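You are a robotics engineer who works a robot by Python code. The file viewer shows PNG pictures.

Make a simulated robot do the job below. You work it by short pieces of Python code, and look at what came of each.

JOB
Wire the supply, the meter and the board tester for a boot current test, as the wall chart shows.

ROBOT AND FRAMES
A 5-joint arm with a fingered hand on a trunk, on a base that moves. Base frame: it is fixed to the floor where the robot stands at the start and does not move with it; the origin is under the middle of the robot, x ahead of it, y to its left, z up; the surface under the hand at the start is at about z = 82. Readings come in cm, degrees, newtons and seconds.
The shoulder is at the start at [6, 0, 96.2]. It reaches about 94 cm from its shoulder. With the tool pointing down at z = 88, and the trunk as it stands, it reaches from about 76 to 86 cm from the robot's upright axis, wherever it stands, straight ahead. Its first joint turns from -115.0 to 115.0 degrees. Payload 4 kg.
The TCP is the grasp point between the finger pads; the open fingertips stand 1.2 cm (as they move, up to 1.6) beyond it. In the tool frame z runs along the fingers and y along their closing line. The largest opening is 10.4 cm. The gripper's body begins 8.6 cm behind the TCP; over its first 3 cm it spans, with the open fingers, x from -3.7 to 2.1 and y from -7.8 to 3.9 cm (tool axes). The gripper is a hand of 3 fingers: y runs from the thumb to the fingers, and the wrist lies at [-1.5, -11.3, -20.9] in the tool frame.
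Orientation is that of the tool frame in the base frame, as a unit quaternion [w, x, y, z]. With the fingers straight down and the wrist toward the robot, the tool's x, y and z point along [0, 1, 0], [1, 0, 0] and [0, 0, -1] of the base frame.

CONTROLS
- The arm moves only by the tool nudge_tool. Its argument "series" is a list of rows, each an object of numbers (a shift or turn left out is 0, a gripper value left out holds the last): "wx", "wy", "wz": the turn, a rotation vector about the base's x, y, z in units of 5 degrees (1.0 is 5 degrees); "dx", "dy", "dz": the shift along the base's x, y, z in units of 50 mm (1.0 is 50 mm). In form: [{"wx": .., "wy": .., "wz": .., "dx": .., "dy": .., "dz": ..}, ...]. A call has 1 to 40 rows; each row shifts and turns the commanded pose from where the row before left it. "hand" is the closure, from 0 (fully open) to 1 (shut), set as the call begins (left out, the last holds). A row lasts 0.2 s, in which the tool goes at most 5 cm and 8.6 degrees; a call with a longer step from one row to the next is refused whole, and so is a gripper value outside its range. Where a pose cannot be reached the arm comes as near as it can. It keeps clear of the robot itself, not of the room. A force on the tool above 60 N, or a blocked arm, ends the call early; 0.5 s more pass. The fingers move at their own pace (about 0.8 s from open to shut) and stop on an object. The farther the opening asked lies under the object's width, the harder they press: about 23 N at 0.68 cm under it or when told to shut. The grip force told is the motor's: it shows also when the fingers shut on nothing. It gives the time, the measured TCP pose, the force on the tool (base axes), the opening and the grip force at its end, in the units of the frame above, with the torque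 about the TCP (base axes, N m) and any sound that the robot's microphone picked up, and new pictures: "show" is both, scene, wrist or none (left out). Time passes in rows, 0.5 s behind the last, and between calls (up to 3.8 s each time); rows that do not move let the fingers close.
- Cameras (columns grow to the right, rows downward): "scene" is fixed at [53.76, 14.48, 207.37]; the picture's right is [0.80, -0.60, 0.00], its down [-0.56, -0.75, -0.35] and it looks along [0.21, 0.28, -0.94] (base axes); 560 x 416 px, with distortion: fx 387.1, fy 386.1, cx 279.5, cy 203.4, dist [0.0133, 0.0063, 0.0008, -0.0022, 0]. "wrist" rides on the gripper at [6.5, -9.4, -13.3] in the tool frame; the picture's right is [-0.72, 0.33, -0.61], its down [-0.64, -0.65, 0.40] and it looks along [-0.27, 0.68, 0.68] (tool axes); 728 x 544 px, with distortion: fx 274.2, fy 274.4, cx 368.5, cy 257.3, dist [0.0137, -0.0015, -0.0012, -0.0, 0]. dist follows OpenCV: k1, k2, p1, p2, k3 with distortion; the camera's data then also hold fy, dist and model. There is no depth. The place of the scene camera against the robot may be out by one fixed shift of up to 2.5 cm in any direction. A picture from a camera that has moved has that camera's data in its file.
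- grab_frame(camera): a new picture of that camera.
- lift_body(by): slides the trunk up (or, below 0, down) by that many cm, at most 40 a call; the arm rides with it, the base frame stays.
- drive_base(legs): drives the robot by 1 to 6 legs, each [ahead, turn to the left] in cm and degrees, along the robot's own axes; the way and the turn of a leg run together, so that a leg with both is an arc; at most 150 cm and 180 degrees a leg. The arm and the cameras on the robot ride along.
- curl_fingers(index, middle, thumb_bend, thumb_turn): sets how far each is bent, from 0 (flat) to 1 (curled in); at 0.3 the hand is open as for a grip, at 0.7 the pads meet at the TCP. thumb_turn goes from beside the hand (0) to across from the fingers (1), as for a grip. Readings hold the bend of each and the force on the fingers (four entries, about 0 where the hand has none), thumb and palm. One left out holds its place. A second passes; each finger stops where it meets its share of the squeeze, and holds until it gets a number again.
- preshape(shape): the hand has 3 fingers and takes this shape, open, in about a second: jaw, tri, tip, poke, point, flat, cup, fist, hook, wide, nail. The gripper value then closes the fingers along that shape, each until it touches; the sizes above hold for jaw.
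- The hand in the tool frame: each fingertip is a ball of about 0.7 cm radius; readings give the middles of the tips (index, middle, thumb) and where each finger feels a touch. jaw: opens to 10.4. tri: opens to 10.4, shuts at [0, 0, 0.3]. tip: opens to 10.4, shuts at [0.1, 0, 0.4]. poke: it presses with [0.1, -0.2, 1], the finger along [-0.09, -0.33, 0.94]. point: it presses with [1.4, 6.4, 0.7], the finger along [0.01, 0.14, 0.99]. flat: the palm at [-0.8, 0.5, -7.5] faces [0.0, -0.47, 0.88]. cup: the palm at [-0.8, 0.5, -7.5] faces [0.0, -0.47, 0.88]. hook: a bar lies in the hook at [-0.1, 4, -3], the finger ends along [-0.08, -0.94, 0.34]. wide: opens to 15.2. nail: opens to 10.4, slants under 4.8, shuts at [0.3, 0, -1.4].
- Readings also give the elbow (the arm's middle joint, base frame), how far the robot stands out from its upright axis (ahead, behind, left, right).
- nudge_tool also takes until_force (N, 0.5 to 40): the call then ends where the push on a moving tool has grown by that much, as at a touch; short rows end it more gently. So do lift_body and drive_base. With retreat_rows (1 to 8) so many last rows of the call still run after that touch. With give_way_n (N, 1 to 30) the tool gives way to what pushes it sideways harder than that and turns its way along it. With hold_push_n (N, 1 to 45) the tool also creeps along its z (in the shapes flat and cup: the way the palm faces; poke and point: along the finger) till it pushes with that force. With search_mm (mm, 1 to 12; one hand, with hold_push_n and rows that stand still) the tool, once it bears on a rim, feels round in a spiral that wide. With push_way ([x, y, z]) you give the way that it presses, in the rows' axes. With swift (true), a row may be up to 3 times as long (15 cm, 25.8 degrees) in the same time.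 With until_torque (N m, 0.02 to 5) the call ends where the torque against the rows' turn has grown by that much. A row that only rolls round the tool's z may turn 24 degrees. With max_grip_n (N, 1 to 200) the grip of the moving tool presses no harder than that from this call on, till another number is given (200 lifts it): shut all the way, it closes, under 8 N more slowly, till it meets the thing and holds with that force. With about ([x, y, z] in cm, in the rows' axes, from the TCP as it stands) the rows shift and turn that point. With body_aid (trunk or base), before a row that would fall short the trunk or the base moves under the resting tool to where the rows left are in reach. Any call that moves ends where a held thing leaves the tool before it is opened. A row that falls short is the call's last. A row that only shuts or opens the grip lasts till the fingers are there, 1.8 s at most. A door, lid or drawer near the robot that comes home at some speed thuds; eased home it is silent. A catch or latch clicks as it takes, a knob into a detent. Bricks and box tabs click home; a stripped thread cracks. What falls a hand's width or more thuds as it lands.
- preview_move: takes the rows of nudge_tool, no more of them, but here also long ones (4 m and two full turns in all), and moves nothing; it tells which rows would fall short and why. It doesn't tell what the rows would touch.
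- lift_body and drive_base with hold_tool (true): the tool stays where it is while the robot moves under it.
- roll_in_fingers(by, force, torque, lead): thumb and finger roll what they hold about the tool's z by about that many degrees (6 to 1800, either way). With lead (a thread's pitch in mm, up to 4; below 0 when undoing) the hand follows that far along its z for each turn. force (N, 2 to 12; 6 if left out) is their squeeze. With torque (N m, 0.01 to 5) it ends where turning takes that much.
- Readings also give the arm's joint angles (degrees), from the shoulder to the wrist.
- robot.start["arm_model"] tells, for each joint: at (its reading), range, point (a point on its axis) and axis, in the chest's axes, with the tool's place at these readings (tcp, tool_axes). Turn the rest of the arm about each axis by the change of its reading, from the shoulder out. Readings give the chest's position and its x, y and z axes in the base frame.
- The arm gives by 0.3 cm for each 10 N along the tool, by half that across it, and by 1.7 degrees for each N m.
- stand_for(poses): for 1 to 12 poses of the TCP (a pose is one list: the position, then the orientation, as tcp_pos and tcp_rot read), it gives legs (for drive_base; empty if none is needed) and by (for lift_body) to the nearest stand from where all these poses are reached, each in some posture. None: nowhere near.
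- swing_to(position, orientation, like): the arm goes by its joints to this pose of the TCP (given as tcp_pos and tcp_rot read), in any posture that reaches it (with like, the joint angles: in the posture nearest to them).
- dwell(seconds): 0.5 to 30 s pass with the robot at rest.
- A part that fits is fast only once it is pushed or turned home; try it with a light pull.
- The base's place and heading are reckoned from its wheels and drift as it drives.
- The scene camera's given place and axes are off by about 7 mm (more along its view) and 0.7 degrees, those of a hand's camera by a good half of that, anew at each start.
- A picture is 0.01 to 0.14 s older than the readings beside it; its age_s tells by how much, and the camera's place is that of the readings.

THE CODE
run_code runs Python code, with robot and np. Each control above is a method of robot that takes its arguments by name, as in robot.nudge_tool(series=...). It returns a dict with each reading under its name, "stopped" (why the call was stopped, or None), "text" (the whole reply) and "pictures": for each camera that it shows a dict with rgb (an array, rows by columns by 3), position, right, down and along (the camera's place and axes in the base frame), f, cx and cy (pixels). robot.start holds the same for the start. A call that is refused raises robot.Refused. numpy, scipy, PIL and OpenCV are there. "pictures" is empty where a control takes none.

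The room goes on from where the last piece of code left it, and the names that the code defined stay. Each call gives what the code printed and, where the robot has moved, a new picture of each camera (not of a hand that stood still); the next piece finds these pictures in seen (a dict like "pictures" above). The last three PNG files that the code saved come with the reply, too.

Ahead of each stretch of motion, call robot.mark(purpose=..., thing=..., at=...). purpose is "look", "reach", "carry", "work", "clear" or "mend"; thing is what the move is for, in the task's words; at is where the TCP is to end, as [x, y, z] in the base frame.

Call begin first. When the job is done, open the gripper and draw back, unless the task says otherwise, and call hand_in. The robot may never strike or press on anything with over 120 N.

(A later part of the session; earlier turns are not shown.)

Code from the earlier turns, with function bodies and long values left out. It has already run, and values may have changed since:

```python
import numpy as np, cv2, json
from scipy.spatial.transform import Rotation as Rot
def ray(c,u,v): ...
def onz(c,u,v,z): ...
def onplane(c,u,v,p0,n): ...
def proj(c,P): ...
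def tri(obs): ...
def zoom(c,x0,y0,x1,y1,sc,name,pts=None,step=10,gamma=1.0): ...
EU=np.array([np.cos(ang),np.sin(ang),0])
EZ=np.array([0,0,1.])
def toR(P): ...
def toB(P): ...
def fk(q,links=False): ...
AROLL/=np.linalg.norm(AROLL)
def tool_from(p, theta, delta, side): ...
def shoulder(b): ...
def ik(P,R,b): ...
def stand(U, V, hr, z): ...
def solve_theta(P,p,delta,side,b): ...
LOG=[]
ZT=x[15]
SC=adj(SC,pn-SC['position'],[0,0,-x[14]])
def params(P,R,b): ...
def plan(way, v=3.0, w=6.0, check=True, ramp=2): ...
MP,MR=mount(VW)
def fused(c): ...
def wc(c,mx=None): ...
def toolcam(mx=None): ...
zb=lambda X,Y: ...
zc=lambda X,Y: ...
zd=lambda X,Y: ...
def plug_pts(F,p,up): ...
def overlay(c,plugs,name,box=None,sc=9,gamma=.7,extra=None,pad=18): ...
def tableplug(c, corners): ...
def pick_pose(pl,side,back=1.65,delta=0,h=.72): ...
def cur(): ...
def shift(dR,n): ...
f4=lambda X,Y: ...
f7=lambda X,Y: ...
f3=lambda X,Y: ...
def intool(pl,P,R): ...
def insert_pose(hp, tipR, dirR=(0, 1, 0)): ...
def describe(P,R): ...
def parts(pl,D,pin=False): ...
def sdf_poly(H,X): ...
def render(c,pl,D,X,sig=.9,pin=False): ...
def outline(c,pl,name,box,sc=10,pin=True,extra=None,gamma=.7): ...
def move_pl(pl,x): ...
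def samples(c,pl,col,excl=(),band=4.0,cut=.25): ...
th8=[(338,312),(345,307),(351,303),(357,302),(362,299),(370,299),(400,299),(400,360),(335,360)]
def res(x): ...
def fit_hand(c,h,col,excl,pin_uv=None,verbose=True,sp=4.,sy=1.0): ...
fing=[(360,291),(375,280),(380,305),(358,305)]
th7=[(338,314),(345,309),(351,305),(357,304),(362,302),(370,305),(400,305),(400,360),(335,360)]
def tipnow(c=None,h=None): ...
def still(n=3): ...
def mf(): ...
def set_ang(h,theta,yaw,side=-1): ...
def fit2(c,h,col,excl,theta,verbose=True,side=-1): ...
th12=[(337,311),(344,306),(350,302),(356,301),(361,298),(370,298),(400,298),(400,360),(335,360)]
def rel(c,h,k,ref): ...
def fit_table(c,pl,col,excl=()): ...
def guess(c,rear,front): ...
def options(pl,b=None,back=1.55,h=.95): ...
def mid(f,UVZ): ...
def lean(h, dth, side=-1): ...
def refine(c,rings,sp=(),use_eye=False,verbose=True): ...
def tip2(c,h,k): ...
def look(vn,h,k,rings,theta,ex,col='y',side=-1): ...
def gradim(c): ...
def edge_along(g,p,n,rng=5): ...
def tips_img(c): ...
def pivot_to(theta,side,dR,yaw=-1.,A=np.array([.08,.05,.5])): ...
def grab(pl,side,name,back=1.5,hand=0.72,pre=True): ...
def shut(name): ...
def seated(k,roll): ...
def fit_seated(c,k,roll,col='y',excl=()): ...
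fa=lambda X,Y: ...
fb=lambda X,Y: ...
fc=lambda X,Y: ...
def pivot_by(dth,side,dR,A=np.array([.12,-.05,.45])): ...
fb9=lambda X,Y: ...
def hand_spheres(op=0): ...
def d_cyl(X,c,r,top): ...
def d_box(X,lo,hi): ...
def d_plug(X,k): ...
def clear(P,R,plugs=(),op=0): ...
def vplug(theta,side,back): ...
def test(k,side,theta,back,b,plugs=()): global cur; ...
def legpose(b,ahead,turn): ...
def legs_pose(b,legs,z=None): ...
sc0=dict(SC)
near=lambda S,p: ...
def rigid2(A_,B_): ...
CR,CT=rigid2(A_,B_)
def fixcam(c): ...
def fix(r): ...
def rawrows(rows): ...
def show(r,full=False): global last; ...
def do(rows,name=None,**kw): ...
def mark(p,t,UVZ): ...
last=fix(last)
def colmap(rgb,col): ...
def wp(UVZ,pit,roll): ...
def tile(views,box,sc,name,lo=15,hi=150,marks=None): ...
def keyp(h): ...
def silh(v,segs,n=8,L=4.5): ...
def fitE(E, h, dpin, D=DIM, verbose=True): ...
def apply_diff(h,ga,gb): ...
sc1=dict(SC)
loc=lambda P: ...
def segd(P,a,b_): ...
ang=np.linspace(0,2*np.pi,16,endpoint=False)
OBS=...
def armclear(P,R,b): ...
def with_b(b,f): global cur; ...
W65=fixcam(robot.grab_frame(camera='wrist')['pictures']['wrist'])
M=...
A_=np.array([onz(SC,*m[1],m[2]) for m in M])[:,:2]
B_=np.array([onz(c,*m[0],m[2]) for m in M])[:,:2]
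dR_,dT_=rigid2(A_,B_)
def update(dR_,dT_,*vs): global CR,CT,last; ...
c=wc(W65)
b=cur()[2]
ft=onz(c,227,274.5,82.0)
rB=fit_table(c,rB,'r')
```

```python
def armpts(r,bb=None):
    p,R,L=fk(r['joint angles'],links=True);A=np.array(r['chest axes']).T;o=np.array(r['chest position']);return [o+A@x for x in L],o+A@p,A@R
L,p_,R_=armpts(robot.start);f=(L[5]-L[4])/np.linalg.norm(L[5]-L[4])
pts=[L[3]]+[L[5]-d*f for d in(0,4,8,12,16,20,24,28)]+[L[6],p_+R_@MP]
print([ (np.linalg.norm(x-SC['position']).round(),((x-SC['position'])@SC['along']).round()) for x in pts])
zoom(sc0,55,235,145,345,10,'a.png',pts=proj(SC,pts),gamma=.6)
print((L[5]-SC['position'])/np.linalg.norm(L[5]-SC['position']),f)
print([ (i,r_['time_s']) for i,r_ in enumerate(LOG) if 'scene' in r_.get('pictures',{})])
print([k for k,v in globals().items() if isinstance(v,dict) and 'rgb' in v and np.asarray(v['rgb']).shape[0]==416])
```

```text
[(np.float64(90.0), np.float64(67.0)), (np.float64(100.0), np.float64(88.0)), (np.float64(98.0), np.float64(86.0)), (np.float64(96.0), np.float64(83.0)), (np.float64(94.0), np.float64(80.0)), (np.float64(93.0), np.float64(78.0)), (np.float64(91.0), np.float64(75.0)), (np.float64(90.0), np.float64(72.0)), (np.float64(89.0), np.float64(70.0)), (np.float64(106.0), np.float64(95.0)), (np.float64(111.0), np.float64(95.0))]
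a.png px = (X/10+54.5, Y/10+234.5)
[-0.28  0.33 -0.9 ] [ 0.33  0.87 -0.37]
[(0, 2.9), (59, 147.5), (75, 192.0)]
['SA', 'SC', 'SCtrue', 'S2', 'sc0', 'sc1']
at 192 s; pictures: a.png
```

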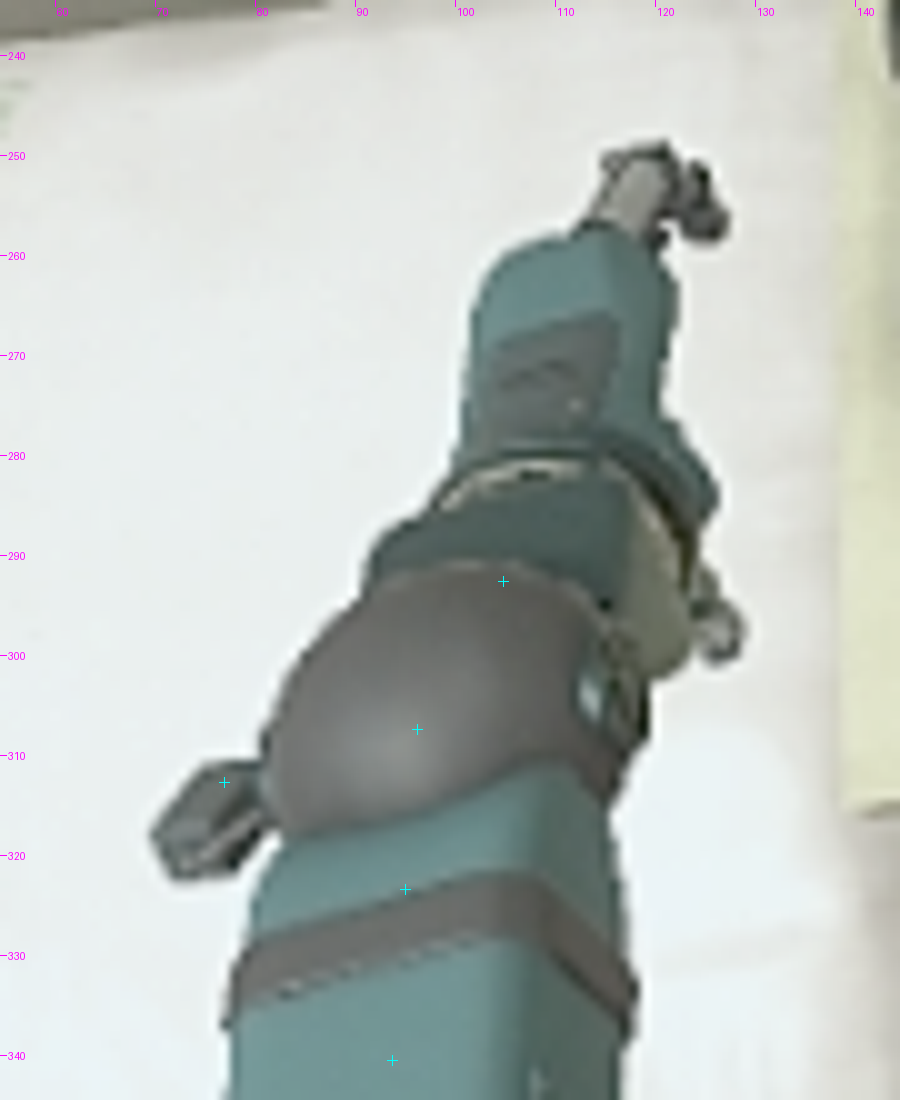

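```python
zoom(sc0,20,280,160,416,7,'a.png',pts=proj(SC,pts+[L[5]+(L[3]-L[5])*t for t in(.33,.66)]),gamma=.6)
sA=dict(SC);sA['rgb']=LOG[0]['pictures']['scene']['rgb'];L0_,p1,R1=armpts(LOG[0]);f=(L0_[5]-L0_[4])/np.linalg.norm(L0_[5]-L0_[4])
pp=[L0_[3],L0_[1]]+[L0_[5]-d*f for d in(0,8,16,24,32)]+[L0_[6],p1+R1@MP]
zoom(sA,100,140,400,416,3.5,'b.png',pts=proj(SC,pp),gamma=.6,step=20)
sB=dict(SC);sB['rgb']=seen['scene']['rgb'];L0_,p1,R1=armpts(last);f=(L0_[5]-L0_[4])/np.linalg.norm(L0_[5]-L0_[4])
pp=[L0_[3],L0_[1]]+[L0_[5]-d*f for d in(0,8,16,24,32)]+[L0_[6],p1+R1@MP]
zoom(sB,280,120,500,380,4,'c.png',pts=proj(SC,pp),gamma=.6,step=20)
```

```text
a.png px = (X/7+19.5, Y/7+279.5)
b.png px = (X/3.5+99.5, Y/3.5+139.5)
c.png px = (X/4+279.5, Y/4+119.5)
at 192 s; pictures: a.png, b.png, c.png
```

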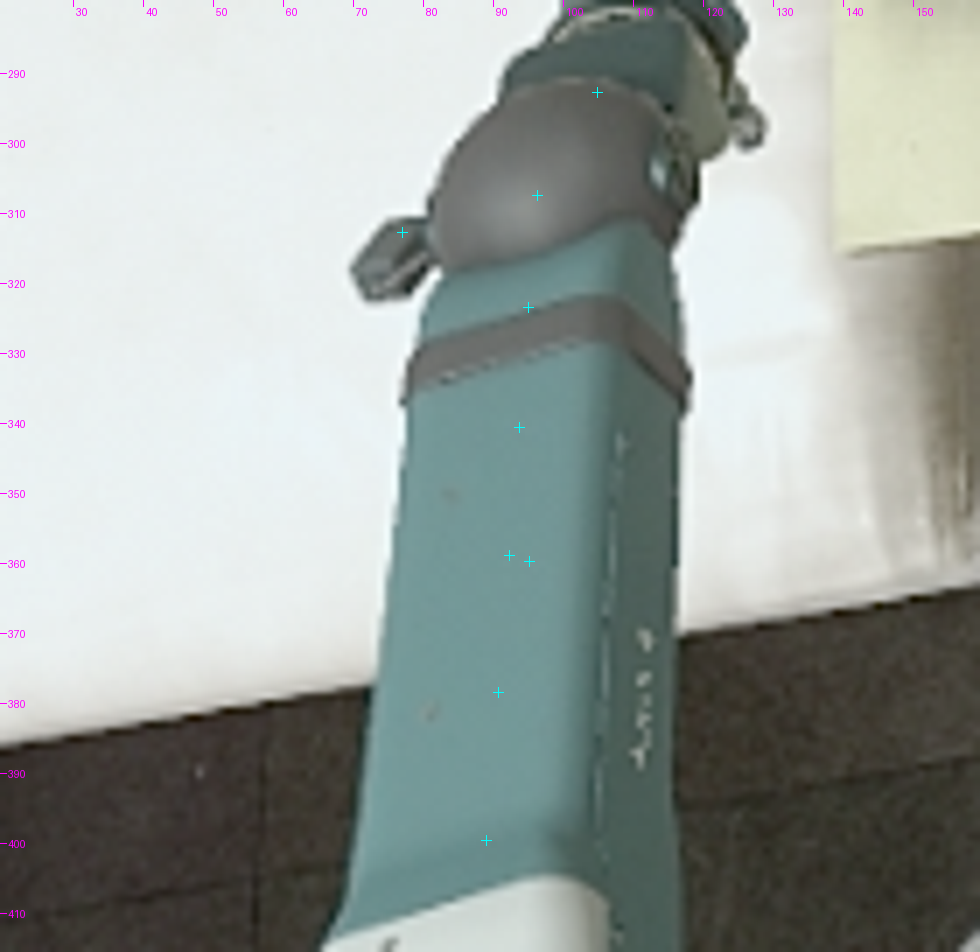

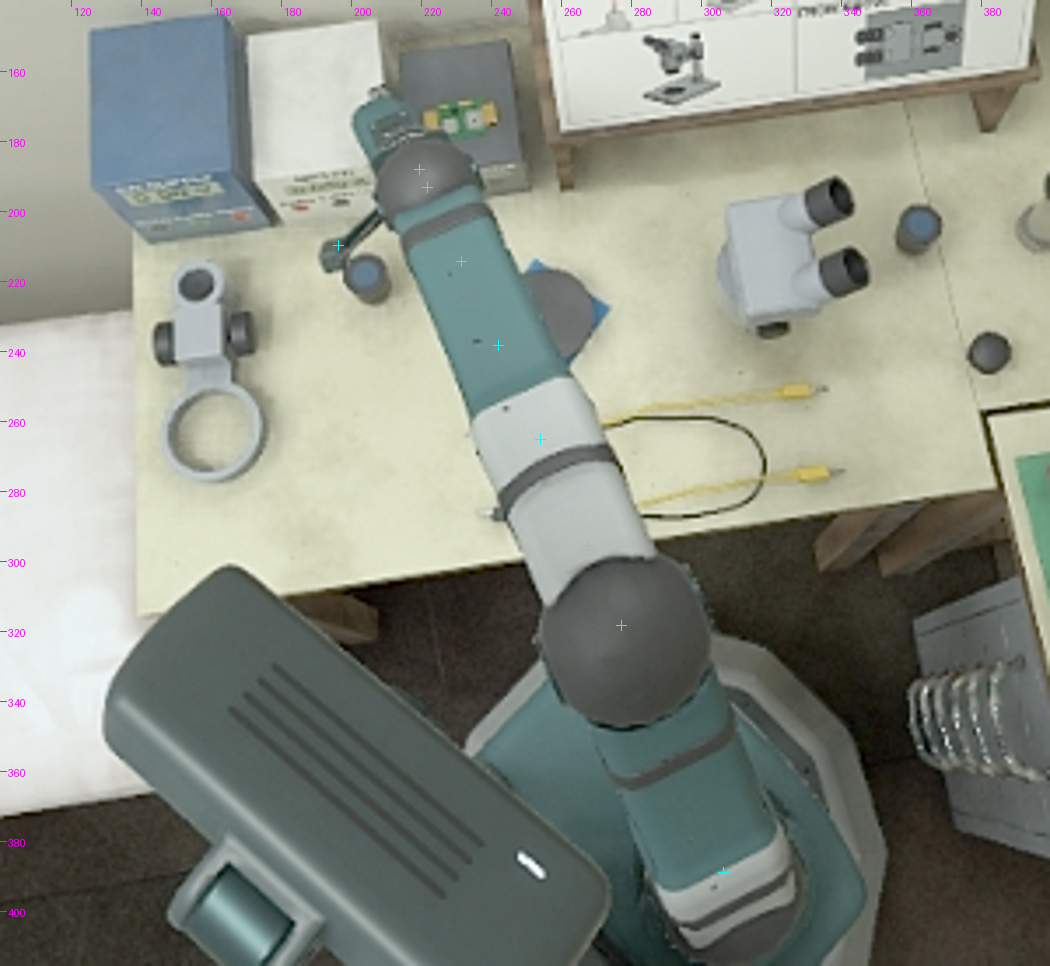

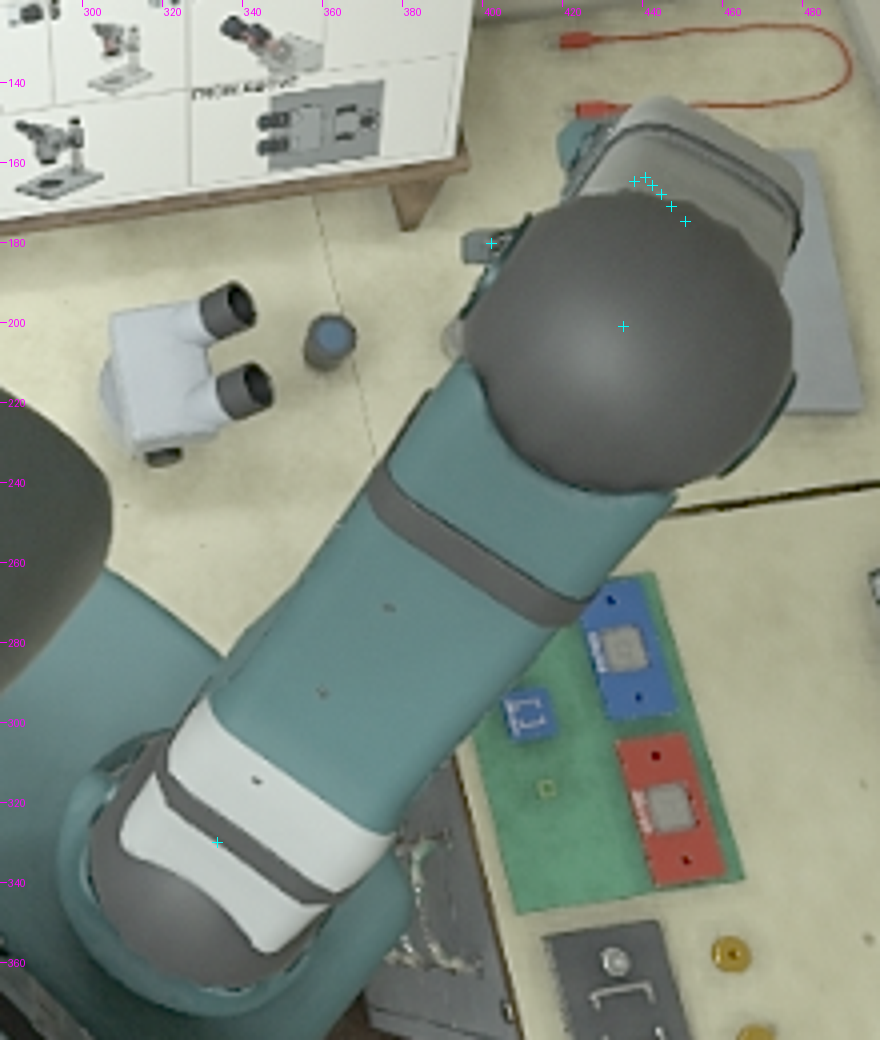

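```python
OBS['post']=np.array([[83.8+r_*np.cos(t),78.7+r_*np.sin(t),z] for t in ang for r_,z in[(.5,104),(1.6,102.7),(1.6,100),(1.6,97),(2.6,94.5),(2.6,92),(1.6,88),(2.2,83)]])
OBS['shelf']=np.array([[u,v,z] for u in np.arange(37.4,82.5,1) for v in(88.5,90,92,94) for z in(95.6,96.9)]+[[u,v,z] for u in(78,80) for v in np.arange(88.5,104,1.) for z in np.arange(83,96,1.5)])
OBS['poster']=np.array([[u,89+(z-97.5)*.55,z] for u in np.arange(39,81.1,1.5) for z in np.arange(97.5,125,1.)])
OBS['plate']=np.array([[u,v,84] for u in np.arange(95,115,1.) for v in np.arange(80,94,1.)]+[[106+3*np.cos(t),90+3*np.sin(t),88] for t in ang])
def armclear(P,R,b,lim=4):
    k=ik(P,R,b);w_=toR(k['wrist']);sh=toR(shoulder(b));er=w_-sh;er[2]=0;er/=np.linalg.norm(er);a=np.radians(k['q'][1]+k['q'][3]);f=np.sin(a)*er+np.cos(a)*EZ
    Pr=toR(P);ax=toR(R@AROLL);cam=toR(P+R@MP)
    parts_={'fore':(w_-35*f,w_,3.6),'wrist':(w_,w_+12*ax,4.2),'cam':(cam,cam-2*toR(R@MR[:,2]),1.8),'brk':(cam,w_+8*ax,1.2),'hand':(w_+12*ax,Pr-2*ax,3.2)}
    o={}
    for n,(a_,b_,r_) in parts_.items():
        for ob,X in OBS.items():
            d=segd(X,a_,b_).min()-r_
            if d<lim:o[n+'-'+ob]=round(float(d),1)
    return o,k
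def pathcheck(rows,start=None):
    P,R,b=start or cur();best={}
    for i,w_ in enumerate(rows):
        P=P+5*np.array([w_.get(k,0) for k in('dx','dy','dz')]);R=Rot.from_rotvec(np.radians(5*np.array([w_.get(k,0) for k in('wx','wy','wz')]))).as_matrix()@R
        for k,d in armclear(P,R,b)[0].items():
            if d<best.get(k,(9,))[0]: best[k]=(d,i)
    print('clear',best);return P,R,b
def yawed(pl,a,back=1.4):
    C=pl[0]-back*pl[1];p=Rot.from_euler('z',a,degrees=True).apply(pl[1]);return (C+back*p,p,pl[2])
b=cur()[2]
for z in(114,118,122):
  for a in(0,-8,-14,-20):
    bz=(*b[:3],z);P,R,th=with_b(bz,lambda:pick_pose(yawed(rB,a),1,back=1.4,h=.85));o,k=armclear(P,R,bz)
    print(z,a,'th %.0f D %.1f'%(th,k['D']),k['q'].round(),'cam',toR(P+R@MP).round(1),o)
```

```text
114 0 th -33 D 63.8 [-11.  71.   0.  60.   0.   1. -48.] cam [86.8 90.  90.6] {'fore-post': 1.4, 'wrist-shelf': 3.8, 'cam-shelf': 3.4, 'hand-plate': 1.3}
114 -8 th -24 D 65.3 [-11.  72.   0.  54.   0.  11. -37.] cam [87.  91.7 92.5] {'fore-post': 2.6, 'cam-shelf': 2.2, 'hand-plate': 1.5}
114 -14 th -19 D 66.1 [-10.  74.   0.  50.   0.  16. -29.] cam [87.3 92.8 93.6] {'fore-post': 3.1, 'cam-shelf': 1.9, 'hand-plate': 1.5}
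114 -20 th -14 D 66.7 [-10.  75.   0.  46.   0.  19. -22.] cam [87.7 93.8 94.5] {'fore-post': 3.3, 'cam-shelf': 2.2, 'hand-plate': 1.6}
118 0 th -33 D 64.7 [-11.  76.   0.  56.   0.  -1. -48.] cam [86.8 90.  90.6] {'fore-post': 1.7, 'wrist-shelf': 3.8, 'cam-shelf': 3.4, 'hand-plate': 1.3}
118 -8 th -24 D 66.1 [-11.  78.   0.  50.   0.   9. -37.] cam [87.  91.7 92.5] {'fore-post': 2.9, 'cam-shelf': 2.2, 'hand-plate': 1.5}
118 -14 th -19 D 66.9 [-10.  79.   0.  45.   0.  14. -29.] cam [87.3 92.8 93.6] {'fore-post': 3.3, 'cam-shelf': 1.9, 'hand-plate': 1.5}
118 -20 th -14 D 67.5 [-10.  81.   0.  42.   0.  18. -22.] cam [87.7 93.8 94.5] {'fore-post': 3.6, 'cam-shelf': 2.2, 'hand-plate': 1.6}
122 0 th -33 D 65.8 [-11.  82.   0.  51.   0.  -1. -48.] cam [86.8 90.  90.6] {'fore-post': 1.8, 'wrist-shelf': 3.8, 'cam-shelf': 3.4, 'hand-plate': 1.3}
122 -8 th -24 D 67.1 [-11.  84.   0.  44.   0.   9. -37.] cam [87.  91.7 92.5] {'fore-post': 3.0, 'cam-shelf': 2.2, 'hand-plate': 1.5}
122 -14 th -19 D 67.9 [-10.  86.   0.  39.   0.  14. -29.] cam [87.3 92.8 93.6] {'fore-post': 3.4, 'cam-shelf': 1.9, 'hand-plate': 1.5}
122 -20 th -14 D 68.4 [-10.  87.   0.  35.   0.  18. -22.] cam [87.7 93.8 94.5] {'fore-post': 3.5, 'cam-shelf': 2.2, 'hand-plate': 1.6}
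at 192 s; pictures: none, as the robot has not moved
```

```python
bz=(*b[:3],b[3]-8);P,R,th=with_b(bz,lambda:pick_pose(yawed(rB,-7),1,back=1.4,h=.85))
Ph=P+toB([.8,0,12.5]);e=params(Ph,R,b);p0=params(*cur())
rows=plan([mid(.55,[94,85.5,107]),e],v=3,w=6,ramp=2);end=pathcheck(rows)
for dz in(0,3,6,8): print(dz,armclear(end[0]-dz*EZ,end[1],(*b[:3],b[3]-dz))[0])
mark('reach','plug of the red lead',toR(P))
do(rows,'W66')
```

```text
rows 14 qmin [-10.41  26.52   0.    48.05   0.     3.92 -38.61  42.  ] qmax [ -6.89  78.59   0.   118.34   0.     9.55 -34.86  66.43]
clear {}
0 {}
3 {'cam-poster': 3.8}
6 {'cam-shelf': 3.2, 'cam-poster': 3.7}
8 {'cam-shelf': 2.4, 'cam-poster': 3.7, 'hand-plate': 3.7}
t 195.1 tcpR [100.98  98.86  95.48] F_R [-0.39 -0.33 -0.5 ] T [-0.    0.01  0.04] w 3.09 grip 0.1 stopped None
  q [-10.3, 79.0, 0.0, 47.5, 0.0, 9.9, -38.7] chest z 130.26 ff [0.0, 0.0, 0.0, 0.0, 0.0, 0.0] tips [[0.04, 2.22, 0.38], [-0.91, -0.38, -4.68], [-0.04, -2.33, 0.35]]
at 195 s; pictures: scene, wrist
```

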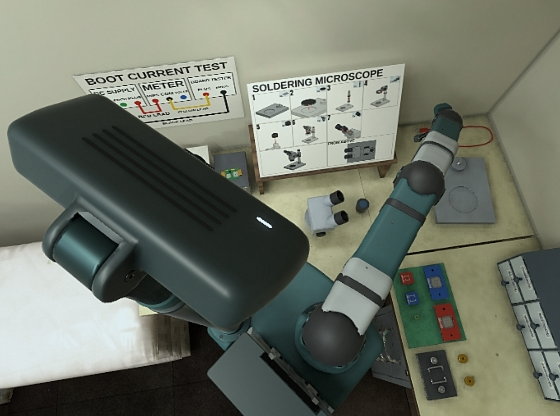

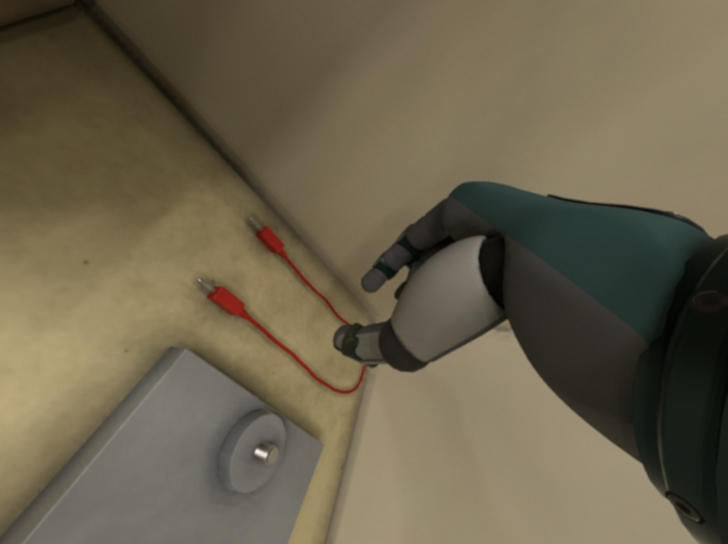

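```python
c=wc(W66);rB1=fit_table(c,rB,'r');rB1=fit_table(c,rB1,'r')
r=fix(robot.lift_body(by=-8));show(r)
W67=fixcam(robot.grab_frame(camera='wrist')['pictures']['wrist']);W67['r']=last
c=wc(W67);rB=fit_table(c,rB1,'r');rB=fit_table(c,rB,'r')
uv=proj(c,rB[0]-1.4*rB[1])[0].astype(int);outline(c,rB,'a.png',(uv[0]-55,uv[1]-45,uv[0]+55,uv[1]+45),sc=9)
print(armclear(*cur()))
```

```text
front [98.78 98.85 82.57] dir 175.7 cost 86
front [98.78 98.85 82.57] dir 175.7 cost 86
t 196.5 tcpR [100.9   98.69  87.47] F_R [0.  0.  0.4] T [0.01 0.02 0.  ] w 3.09 grip 0.0 stopped None
  q [-10.4, 79.4, 0.0, 47.1, 0.0, 9.7, -38.6] chest z 122.57 ff [0.0, 0.1, 0.0, 0.0, 0.1, 0.0] tips [[0.04, 2.22, 0.38], [-0.91, -0.38, -4.68], [-0.04, -2.33, 0.35]]
front [98.74 98.78 82.57] dir 175.7 cost 132
front [98.74 98.78 82.57] dir 175.7 cost 132
a.png px = (X/9+240.5, Y/9+255.5)
({'cam-shelf': 2.4, 'cam-poster': 3.9, 'hand-plate': 3.6}, {'q': array([-10.42,  79.22,   0.  ,  47.49,   0.  ,   9.46, -38.6 ]), 'err': np.float64(-0.010454741885361699), 'D': np.float64(66.53637199559863), 'wrist': array([122.81,  34.35, 107.03]), 'elbow': array([ 94.05,  23.74, 125.24])})
at 197 s; pictures: scene, wrist, a.png
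```

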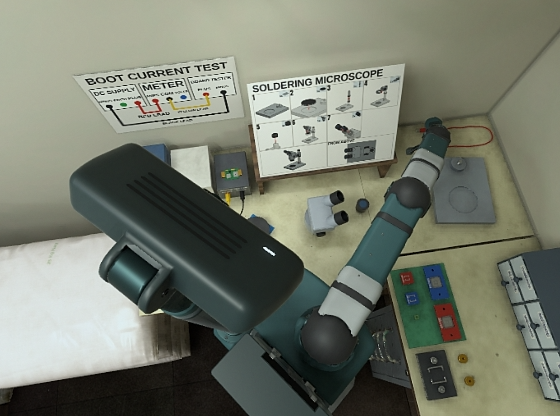

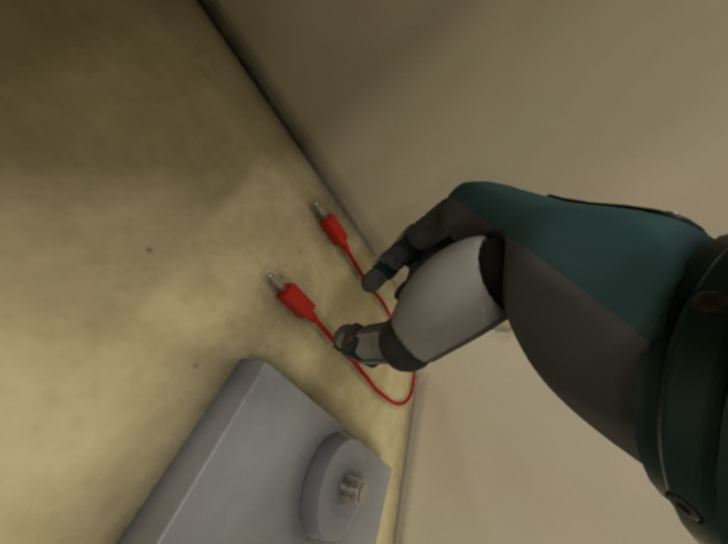

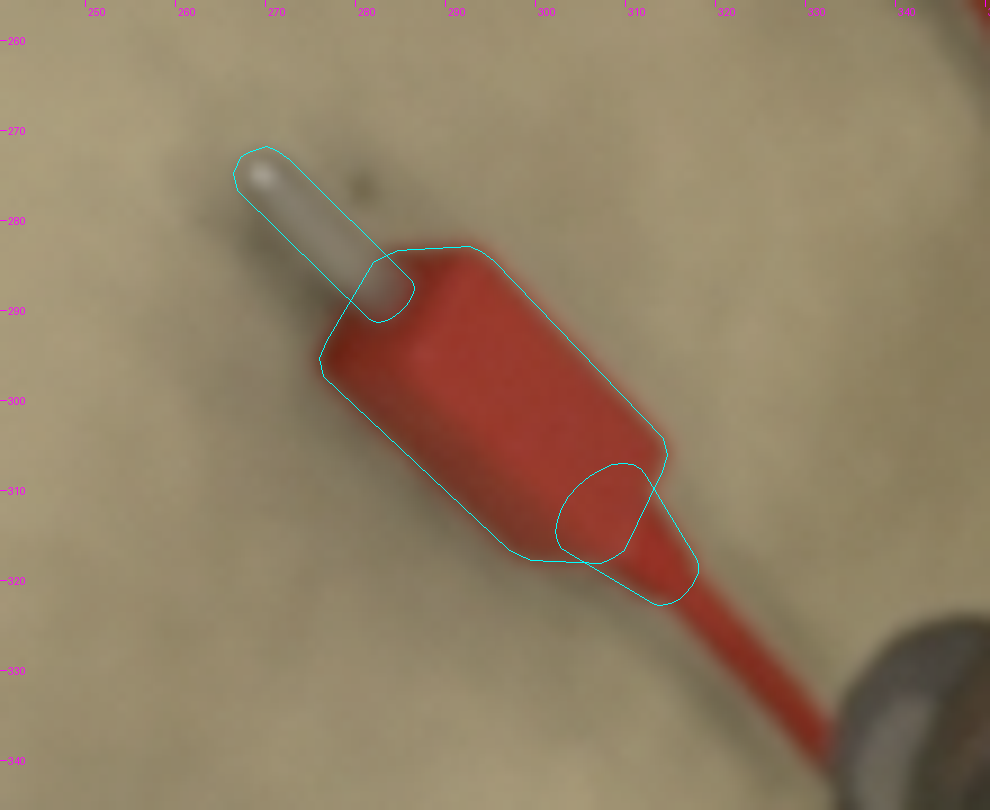

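```python
pl=yawed(rB,-7,1.5);P,R,th=pick_pose(pl,1,back=1.5,h=.85);print(armclear(P,R,cur()[2])[0],armclear(P-.3*EZ,R,cur()[2])[0])
grab(pl,1,'W68',back=1.5)
print(intool(rB,*fused(W68a)))
outline(wc(W68a),rB,'a.png',(305,255,400,350),sc=10)
```

```text
{'fore-post': 2.9, 'cam-shelf': 2.3, 'hand-plate': 1.4} {'fore-post': 2.7, 'cam-shelf': 2.5, 'hand-plate': 1.4}
grip at [100.18  98.68  83.14] theta -25.1
rows 5 qmin [-10.8   79.69   0.    44.84   0.     7.8  -38.53  66.58] qmax [-10.46  83.67   0.    47.26   0.     9.24 -37.92  67.01]
t 197.8 tcpR [100.04  98.86  83.82] F_R [ 0.   0.  -0.6] T [0.01 0.02 0.03] w 3.09 grip 0.1 stopped None
  q [-10.8, 83.9, 0.0, 44.3, 0.0, 8.4, -38.0] chest z 122.57 ff [0.1, 0.1, 0.0, 0.1, 0.0, 0.1] tips [[0.04, 2.22, 0.38], [-0.91, -0.38, -4.68], [-0.04, -2.33, 0.35]]
t 199.5 tcpR [100.18  98.73  83.18] F_R [-0.29  0.53 -0.1 ] T [-0.04 -0.   -0.03] w 3.06 grip 0.1 stopped stopped in row 6: the force on the tool changed by as much as was asked; the commanded pose now lies on the row's line, as far along as the tool got
  q [-10.8, 84.9, 0.0, 43.2, 0.0, 8.4, -38.1] chest z 122.57 ff [0.2, 0.1, 0.1, 0.0, 0.5, 0.1] tips [[0.04, 2.22, 0.38], [-0.91, -0.38, -4.68], [-0.04, -2.33, 0.35]]
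   touch [None, None, [0.4, -2.61, 1.23]]
   stopped in row 6 the force on the tool changed by as much as was asked; the commanded pose now lies on the row's line, as far along as the tool got
in tool (array([ 1.55, -0.11, -0.01]), array([ 0.91,  0.  , -0.43]), array([-0.43, -0.  , -0.91]))
(array([ 1.54, -0.29, -0.  ]), array([ 0.9 , -0.12, -0.42]), array([-0.43, -0.  , -0.91]))
a.png px = (X/10+304.5, Y/10+254.5)
at 199 s; pictures: scene, wrist, a.png
```

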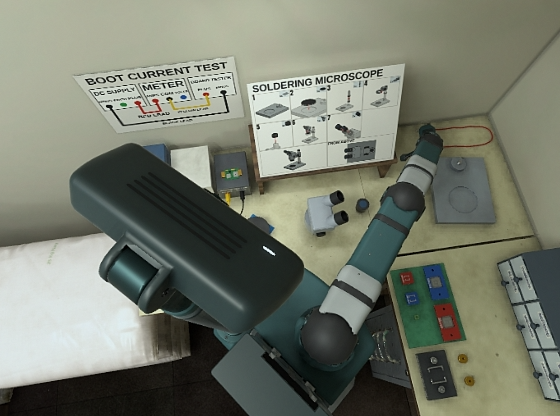

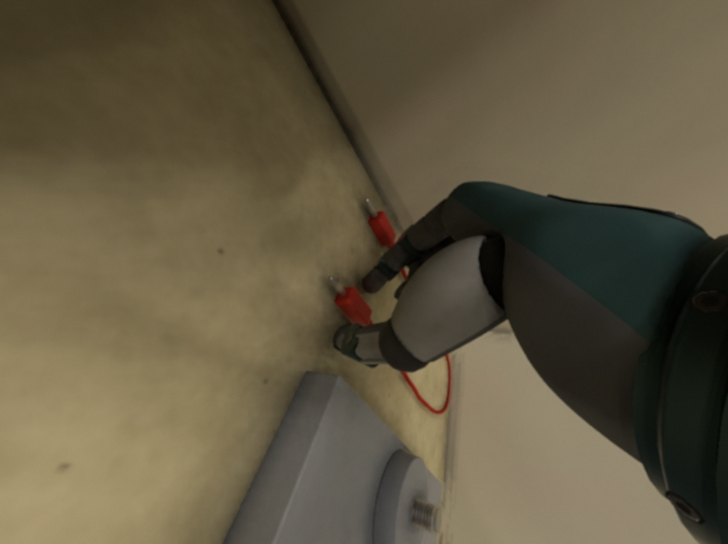

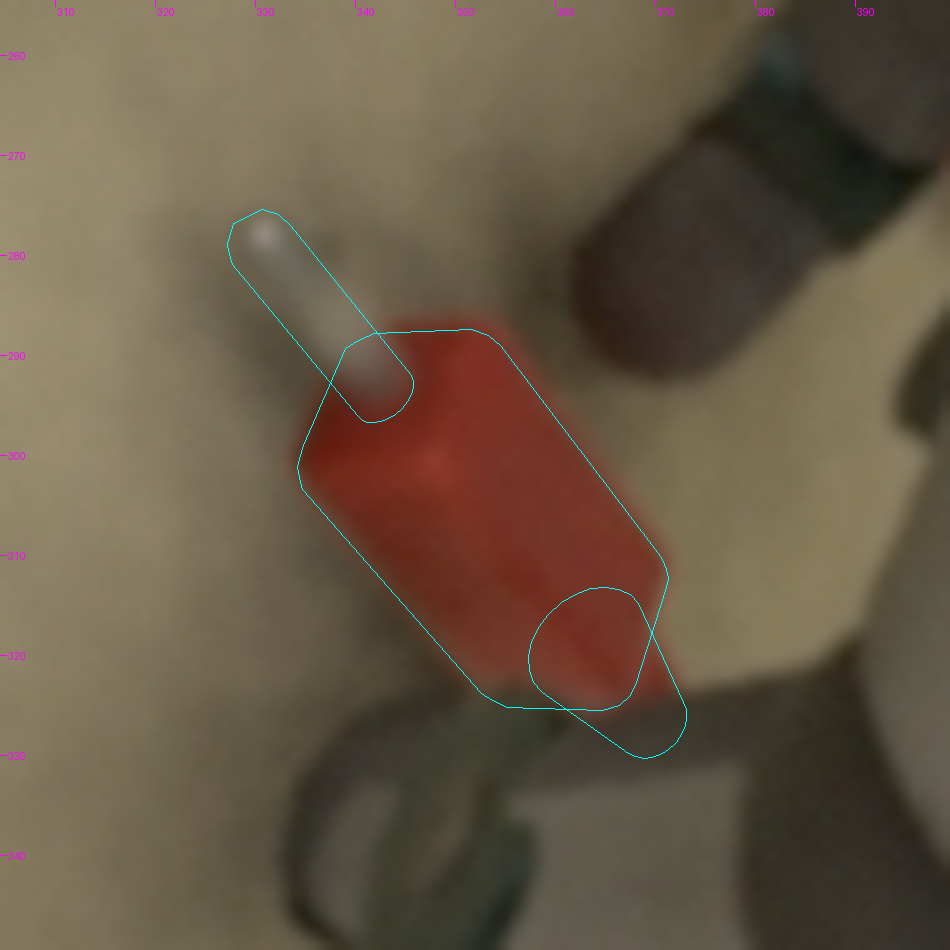

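```python
do(still(1)+shift([0,0,-.18],2)+still(6),'W69',hand=1.0,max_grip_n=200)
hp=intool(pl,*fused(W69));print(hp)
outline(toolcam()|{'rgb':W69['rgb']},hp,'a.png',(305,255,400,350),sc=10)
```

```text
t 202.0 tcpR [100.29  98.86  83.16] F_R [0.64 1.73 3.5 ] T [ 0.02 -0.01 -0.02] w 0.71 grip 23.1 stopped None
  q [-10.7, 85.0, 0.0, 43.1, 0.0, 8.3, -38.1] chest z 122.57 ff [23.1, 0.1, 0.0, 0.0, 20.3, 0.0] tips [[0.03, 0.95, 0.37], [-0.91, -0.31, -5.78], [-0.03, -1.2, 0.2]]
   mean force [0.33 0.96 3.38]
   touch [[0.12, 0.62, 0.52], None, [0.02, -0.66, 0.24]]
(array([ 1.66, -0.15, -0.02]), array([ 0.9 ,  0.  , -0.43]), array([-0.43, -0.  , -0.9 ]))
a.png px = (X/10+304.5, Y/10+254.5)
at 202 s; pictures: scene, wrist, a.png
```

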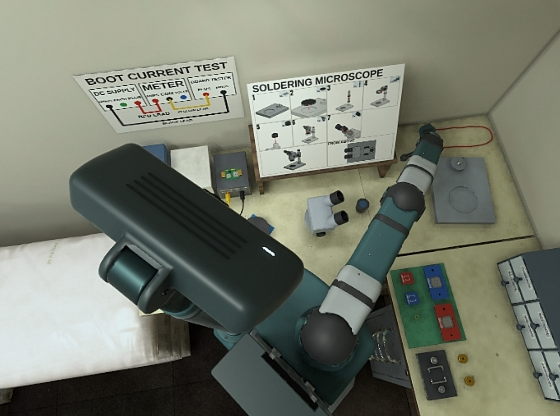

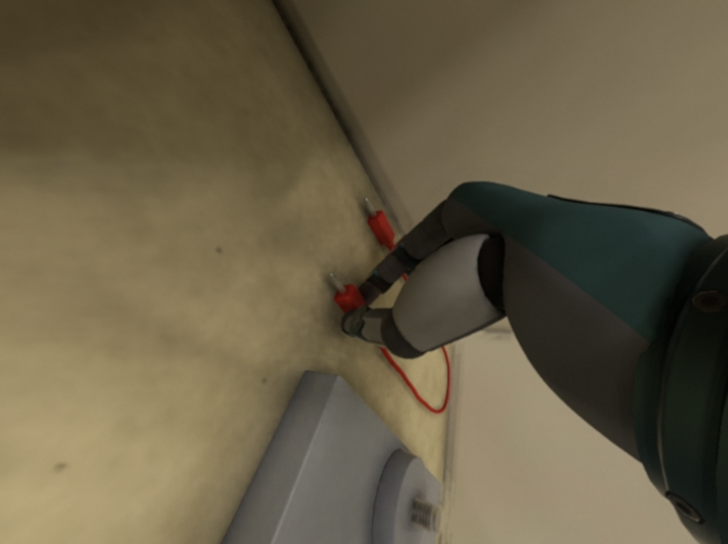

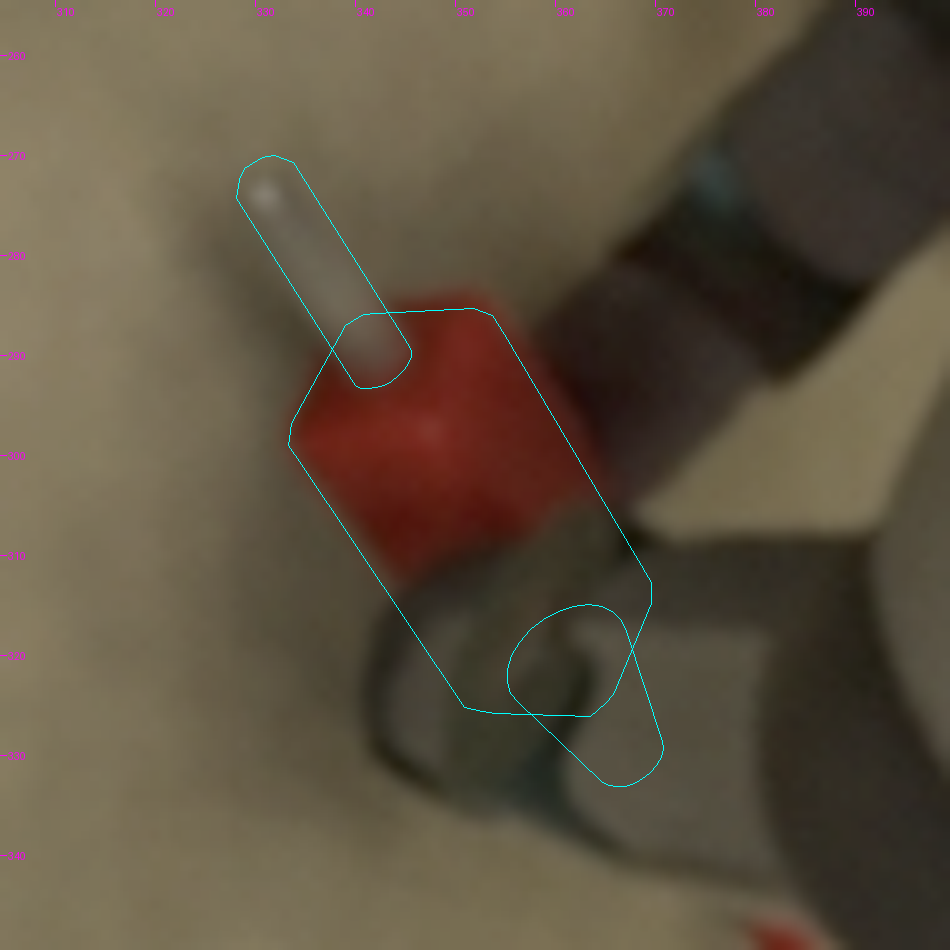

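```python
T=toolcam()
bL=stand(22,19.2,38.5,130)
for th in(12,18,24,30): test('sP',1,th,1.5,bL,plugs=('mC','sM'))
for th in(15,22,30): test('mA',-1,th,1.6,bL,plugs=('mC','sP'))
P0,R0w,b=cur();Apin=np.array([0,-.1,.3]);C0=P0+R0w@Apin
az0=np.degrees(np.arctan2(*toR(R0w@hp[1])[1::-1]));print(az0)
def pivot_pose(C,az,side,A=Apin):
    p=toB([np.cos(np.radians(az)),np.sin(np.radians(az)),0]);P=C.copy()
    for i in range(3):
        th=solve_theta(P,p,0,side,cur()[2]);R=tool_from(p,th,0,side);P=C-R@A
    return P,R,th
for az in np.arange(az0,104,-8):
    f=(az0-az)/62;P,R,th=pivot_pose(C0+toB([-1.0,.3,0])*f,az,1);o,k=armclear(P,R,b);print('%.0f th %.1f D %.1f'%(az,th,k['D']),k['q'].round(),'cam',toR(P+R@MP).round(1),o)
```

```text
sP 1 12 1.5 dip 40 D 65 q6 34 tip px [317. 282.] pre {'collar': (1.48, 't')} home+open {'panel': (0.75, 't')}
sP 1 18 1.5 dip 42 D 63 q6 25 tip px [315. 285.] pre {'collar': (1.46, 't')} home+open {'panel': (0.76, 't')}
sP 1 24 1.5 dip 45 D 61 q6 16 tip px [315. 288.] pre {'collar': (1.44, 't')} home+open {'panel': (0.76, 't')}
sP 1 30 1.5 dip 48 D 60 q6 7 tip px [315. 291.] pre {'collar': (1.43, 't')} home+open {'panel': (0.77, 't')}
mA -1 15 1.6 dip 35 D 67 q6 38 tip px [381. 336.] pre {'sP': (1.11, 'i')} home+open {'panel': (0.51, 'm'), 'mC': (1.34, 't'), 'sP': (0.22, 'i')}
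mA -1 22 1.6 dip 34 D 64 q6 25 tip px [377. 336.] pre {'collar': (1.47, 'i'), 'sP': (1.3, 'i')} home+open {'panel': (0.8, 't'), 'mC': (1.33, 't'), 'sP': (0.28, 'i')}
mA -1 30 1.6 dip 34 D 62 q6 13 tip px [371. 335.] pre {'collar': (1.41, 'i')} home+open {'collar': (1.46, 'i'), 'panel': (0.81, 't'), 'mC': (1.33, 't'), 'sP': (0.42, 'i')}
168.7329160721671
169 th -25.2 D 67.3 [-11.  85.   0.  43.   0.   8. -38.] cam [87.3 91.6 92.4] {'fore-post': 2.9, 'cam-shelf': 2.4, 'hand-plate': 1.5}
161 th -17.6 D 68.3 [-10.  87.   0.  36.   0.  16. -28.] cam [87.6 93.1 93.9] {'fore-post': 3.5, 'cam-shelf': 2.1, 'hand-plate': 1.7}
153 th -11.1 D 68.8 [-10.  89.   0.  32.   0.  21. -18.] cam [87.9 94.4 95. ] {'fore-post': 3.6, 'cam-shelf': 2.5, 'hand-plate': 1.8}
145 th -5.1 D 69.0 [-9. 90.  0. 29.  0. 23. -8.] cam [88.4 95.4 95.8] {'fore-post': 3.6, 'cam-shelf': 2.9, 'hand-plate': 1.8}
137 th 0.7 D 68.9 [-9. 90.  0. 30.  0. 23.  1.] cam [88.9 96.2 96.5] {'fore-post': 3.6, 'cam-shelf': 3.7, 'hand-plate': 1.8}
129 th 6.5 D 68.5 [-9. 88.  0. 34.  0. 20. 11.] cam [89.4 96.7 97.1] {'fore-post': 3.5, 'hand-plate': 1.7}
121 th 12.7 D 67.8 [-8. 86.  0. 40.  0. 15. 20.] cam [89.8 96.8 97.5] {'fore-post': 3.2, 'wrist-plate': 3.9, 'hand-plate': 1.6}
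113 th 19.6 D 66.8 [-8. 84.  0. 46.  0.  9. 31.] cam [90.2 96.6 97.8] {'fore-post': 2.5, 'wrist-plate': 3.5, 'hand-plate': 1.4}
105 th 27.8 D 65.6 [-8. 82.  0. 52.  0.  0. 41.] cam [90.4 95.9 97.9] {'fore-post': 1.0, 'wrist-plate': 3.3, 'hand-plate': 0.9}
at 202 s; pictures: none, as the robot has not moved
```

```python
way=[]
for az in np.linspace(az0,113,8)[1:]:
    f=min(1,(az0-az)/30);P,R,th=pivot_pose(C0+toB([-1.0,-.2,0])*f,az,1);way.append(params(P,R,b))
print(th,armclear(P,R,b)[0])
rows=plan(way,v=1,w=4.5,ramp=2);pathcheck(rows)
mark('carry','first plug of the red lead to supply PLUS',[7.4,88.3,86.8])
do(still(2)+rows+still(1),'W70',max_grip_n=4,until_force=10)
T=toolcam()|{'rgb':W70['rgb']}
hq=lean(hp,th+25.2,1);hq=set_ang(hp,th,0,1)
outline(T,hq,'a.png',(295,255,400,350),sc=10)
```

```text
19.153237481213 {'fore-post': 2.5, 'wrist-plate': 3.6, 'hand-plate': 1.0}
rows 18 qmin [-10.72  83.17   0.    33.74   0.     8.12 -36.75  66.5 ] qmax [-8.   88.3   0.   47.7   0.   20.64 29.98 68.58]
clear {'fore-post': (2.5, 17), 'cam-shelf': (2.0, 2), 'hand-plate': (1.0, 16), 'wrist-plate': (3.6, 16)}
t 206.5 tcpR [99.53 98.24 83.21] F_R [ 0.93 -0.63  3.  ] T [-0.03  0.03 -0.02] w 0.7 grip 4.1 stopped None
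  q [-7.9, 82.9, 0.0, 48.3, 0.0, 7.8, 30.3] chest z 122.57 ff [5.3, 0.1, 0.0, 0.0, 4.7, 0.0] tips [[0.07, 1.01, 0.51], [-0.93, -0.29, -5.5], [0.07, -1.33, 0.36]]
   touch [[-0.07, 0.5, 0.54], None, [0.02, -0.92, 0.43]]
a.png px = (X/10+294.5, Y/10+254.5)
at 207 s; pictures: scene, wrist, a.png
```

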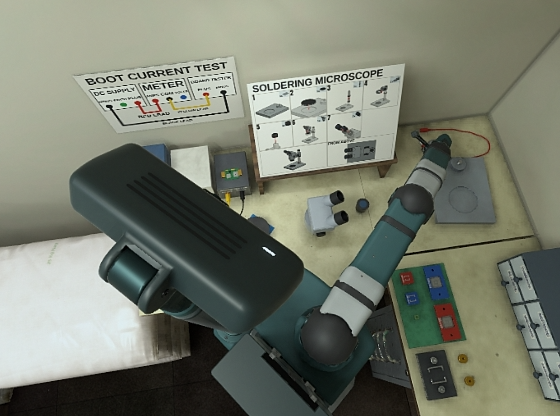

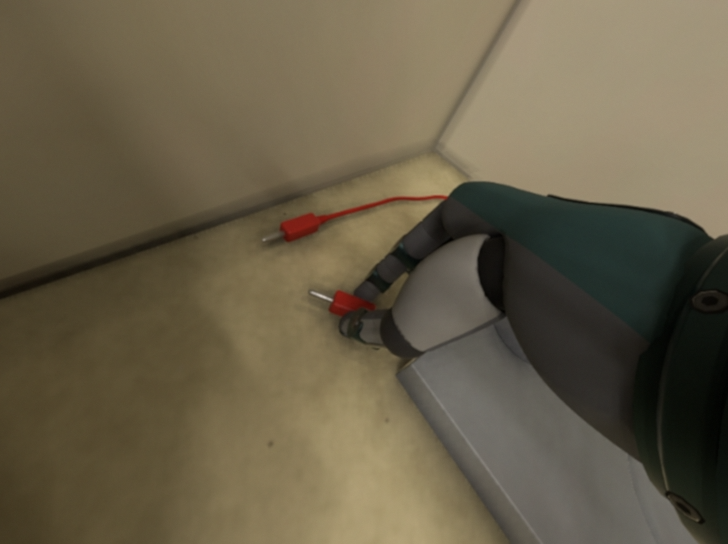

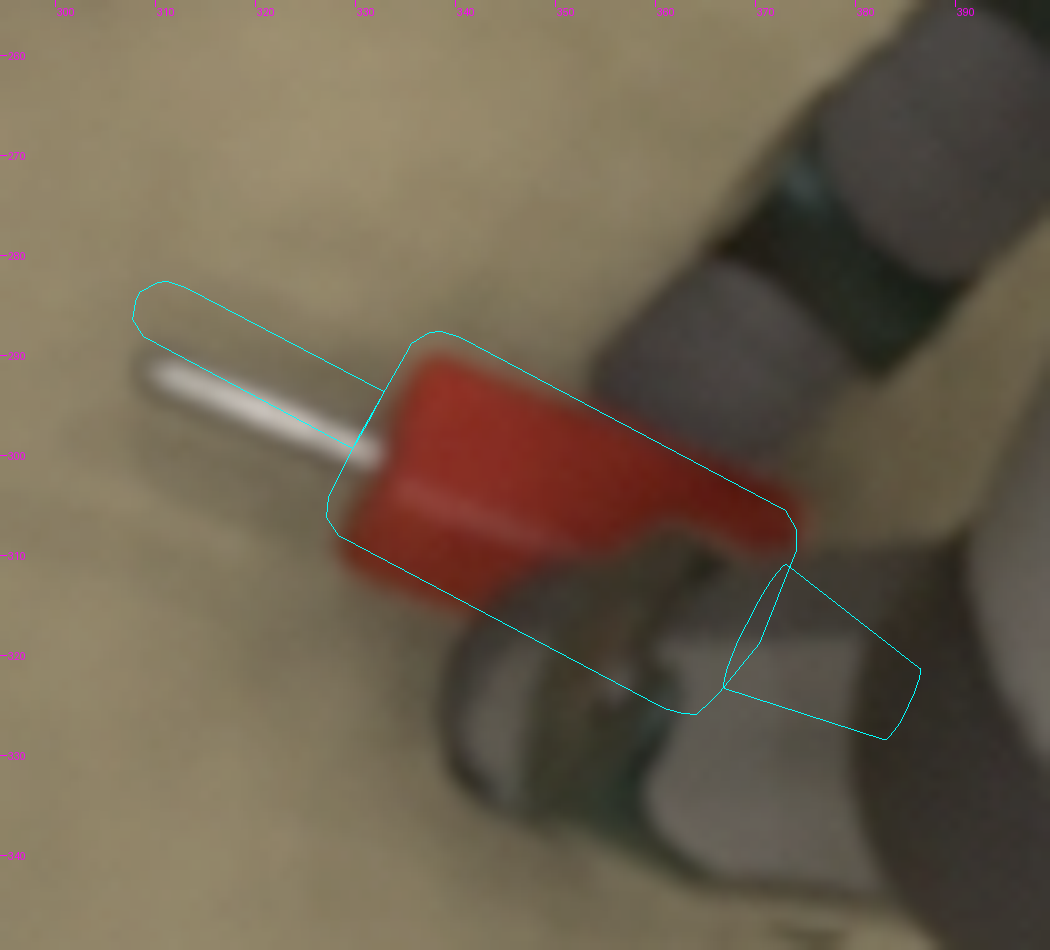

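```python
do(still(4),'W71',hand=1.0,max_grip_n=200)
P,R=fused(W71);c=wc(W71)
plB=(P+R@hq[0],R@hq[1],EZ);plB=(np.array([*plB[0][:2],ZT+.585]),np.array([*plB[1][:2],0])/np.linalg.norm(plB[1][:2]),EZ)
thumbR=[(336,322),(343,313),(350,309),(356,307.5),(361,305),(367,307),(370,308),(400,308),(400,350),(336,350)]
for i in range(2): plB=fit_table(c,plB,'r',excl=[thumbR])
hp=intool(plB,P,R);print(hp,np.degrees(np.arcsin(hp[1][2])),np.degrees(np.arcsin(hp[1][1])))
T=toolcam()|{'rgb':W71['rgb']};outline(T,hp,'a.png',(295,265,400,345),sc=10)
print(th7,th8,th12,fing)
```

```text
t 207.8 tcpR [99.49 98.25 83.18] F_R [-0.14  0.04  3.2 ] T [-0.03 -0.01  0.02] w 0.71 grip 17.6 stopped None
  q [-7.9, 82.9, 0.0, 48.3, 0.0, 7.8, 30.2] chest z 122.57 ff [13.5, 0.0, 0.0, 0.1, 11.9, 0.0] tips [[0.04, 0.86, 0.44], [-0.88, -0.16, -5.97], [0.16, -1.25, 0.17]]
   mean force [ 0.05 -0.2   2.35]
   touch [[-0.02, 0.65, 0.56], None, [0.13, -0.68, 0.35]]
front [98.72 99.97 82.57] dir 117.9 cost 102
front [98.72 99.97 82.57] dir 117.9 cost 102
(array([ 1.55, -0.12,  1.25]), array([ 0.94, -0.09,  0.33]), array([ 0.33, -0.  , -0.94])) 19.15847304760158 -5.090722300504007
a.png px = (X/10+294.5, Y/10+264.5)
[(338, 314), (345, 309), (351, 305), (357, 304), (362, 302), (370, 305), (400, 305), (400, 360), (335, 360)] [(338, 312), (345, 307), (351, 303), (357, 302), (362, 299), (370, 299), (400, 299), (400, 360), (335, 360)] [(337, 311), (344, 306), (350, 302), (356, 301), (361, 298), (370, 298), (400, 298), (400, 360), (335, 360)] [(360, 291), (375, 280), (380, 305), (358, 305)]
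at 208 s; pictures: scene, wrist, a.png
```

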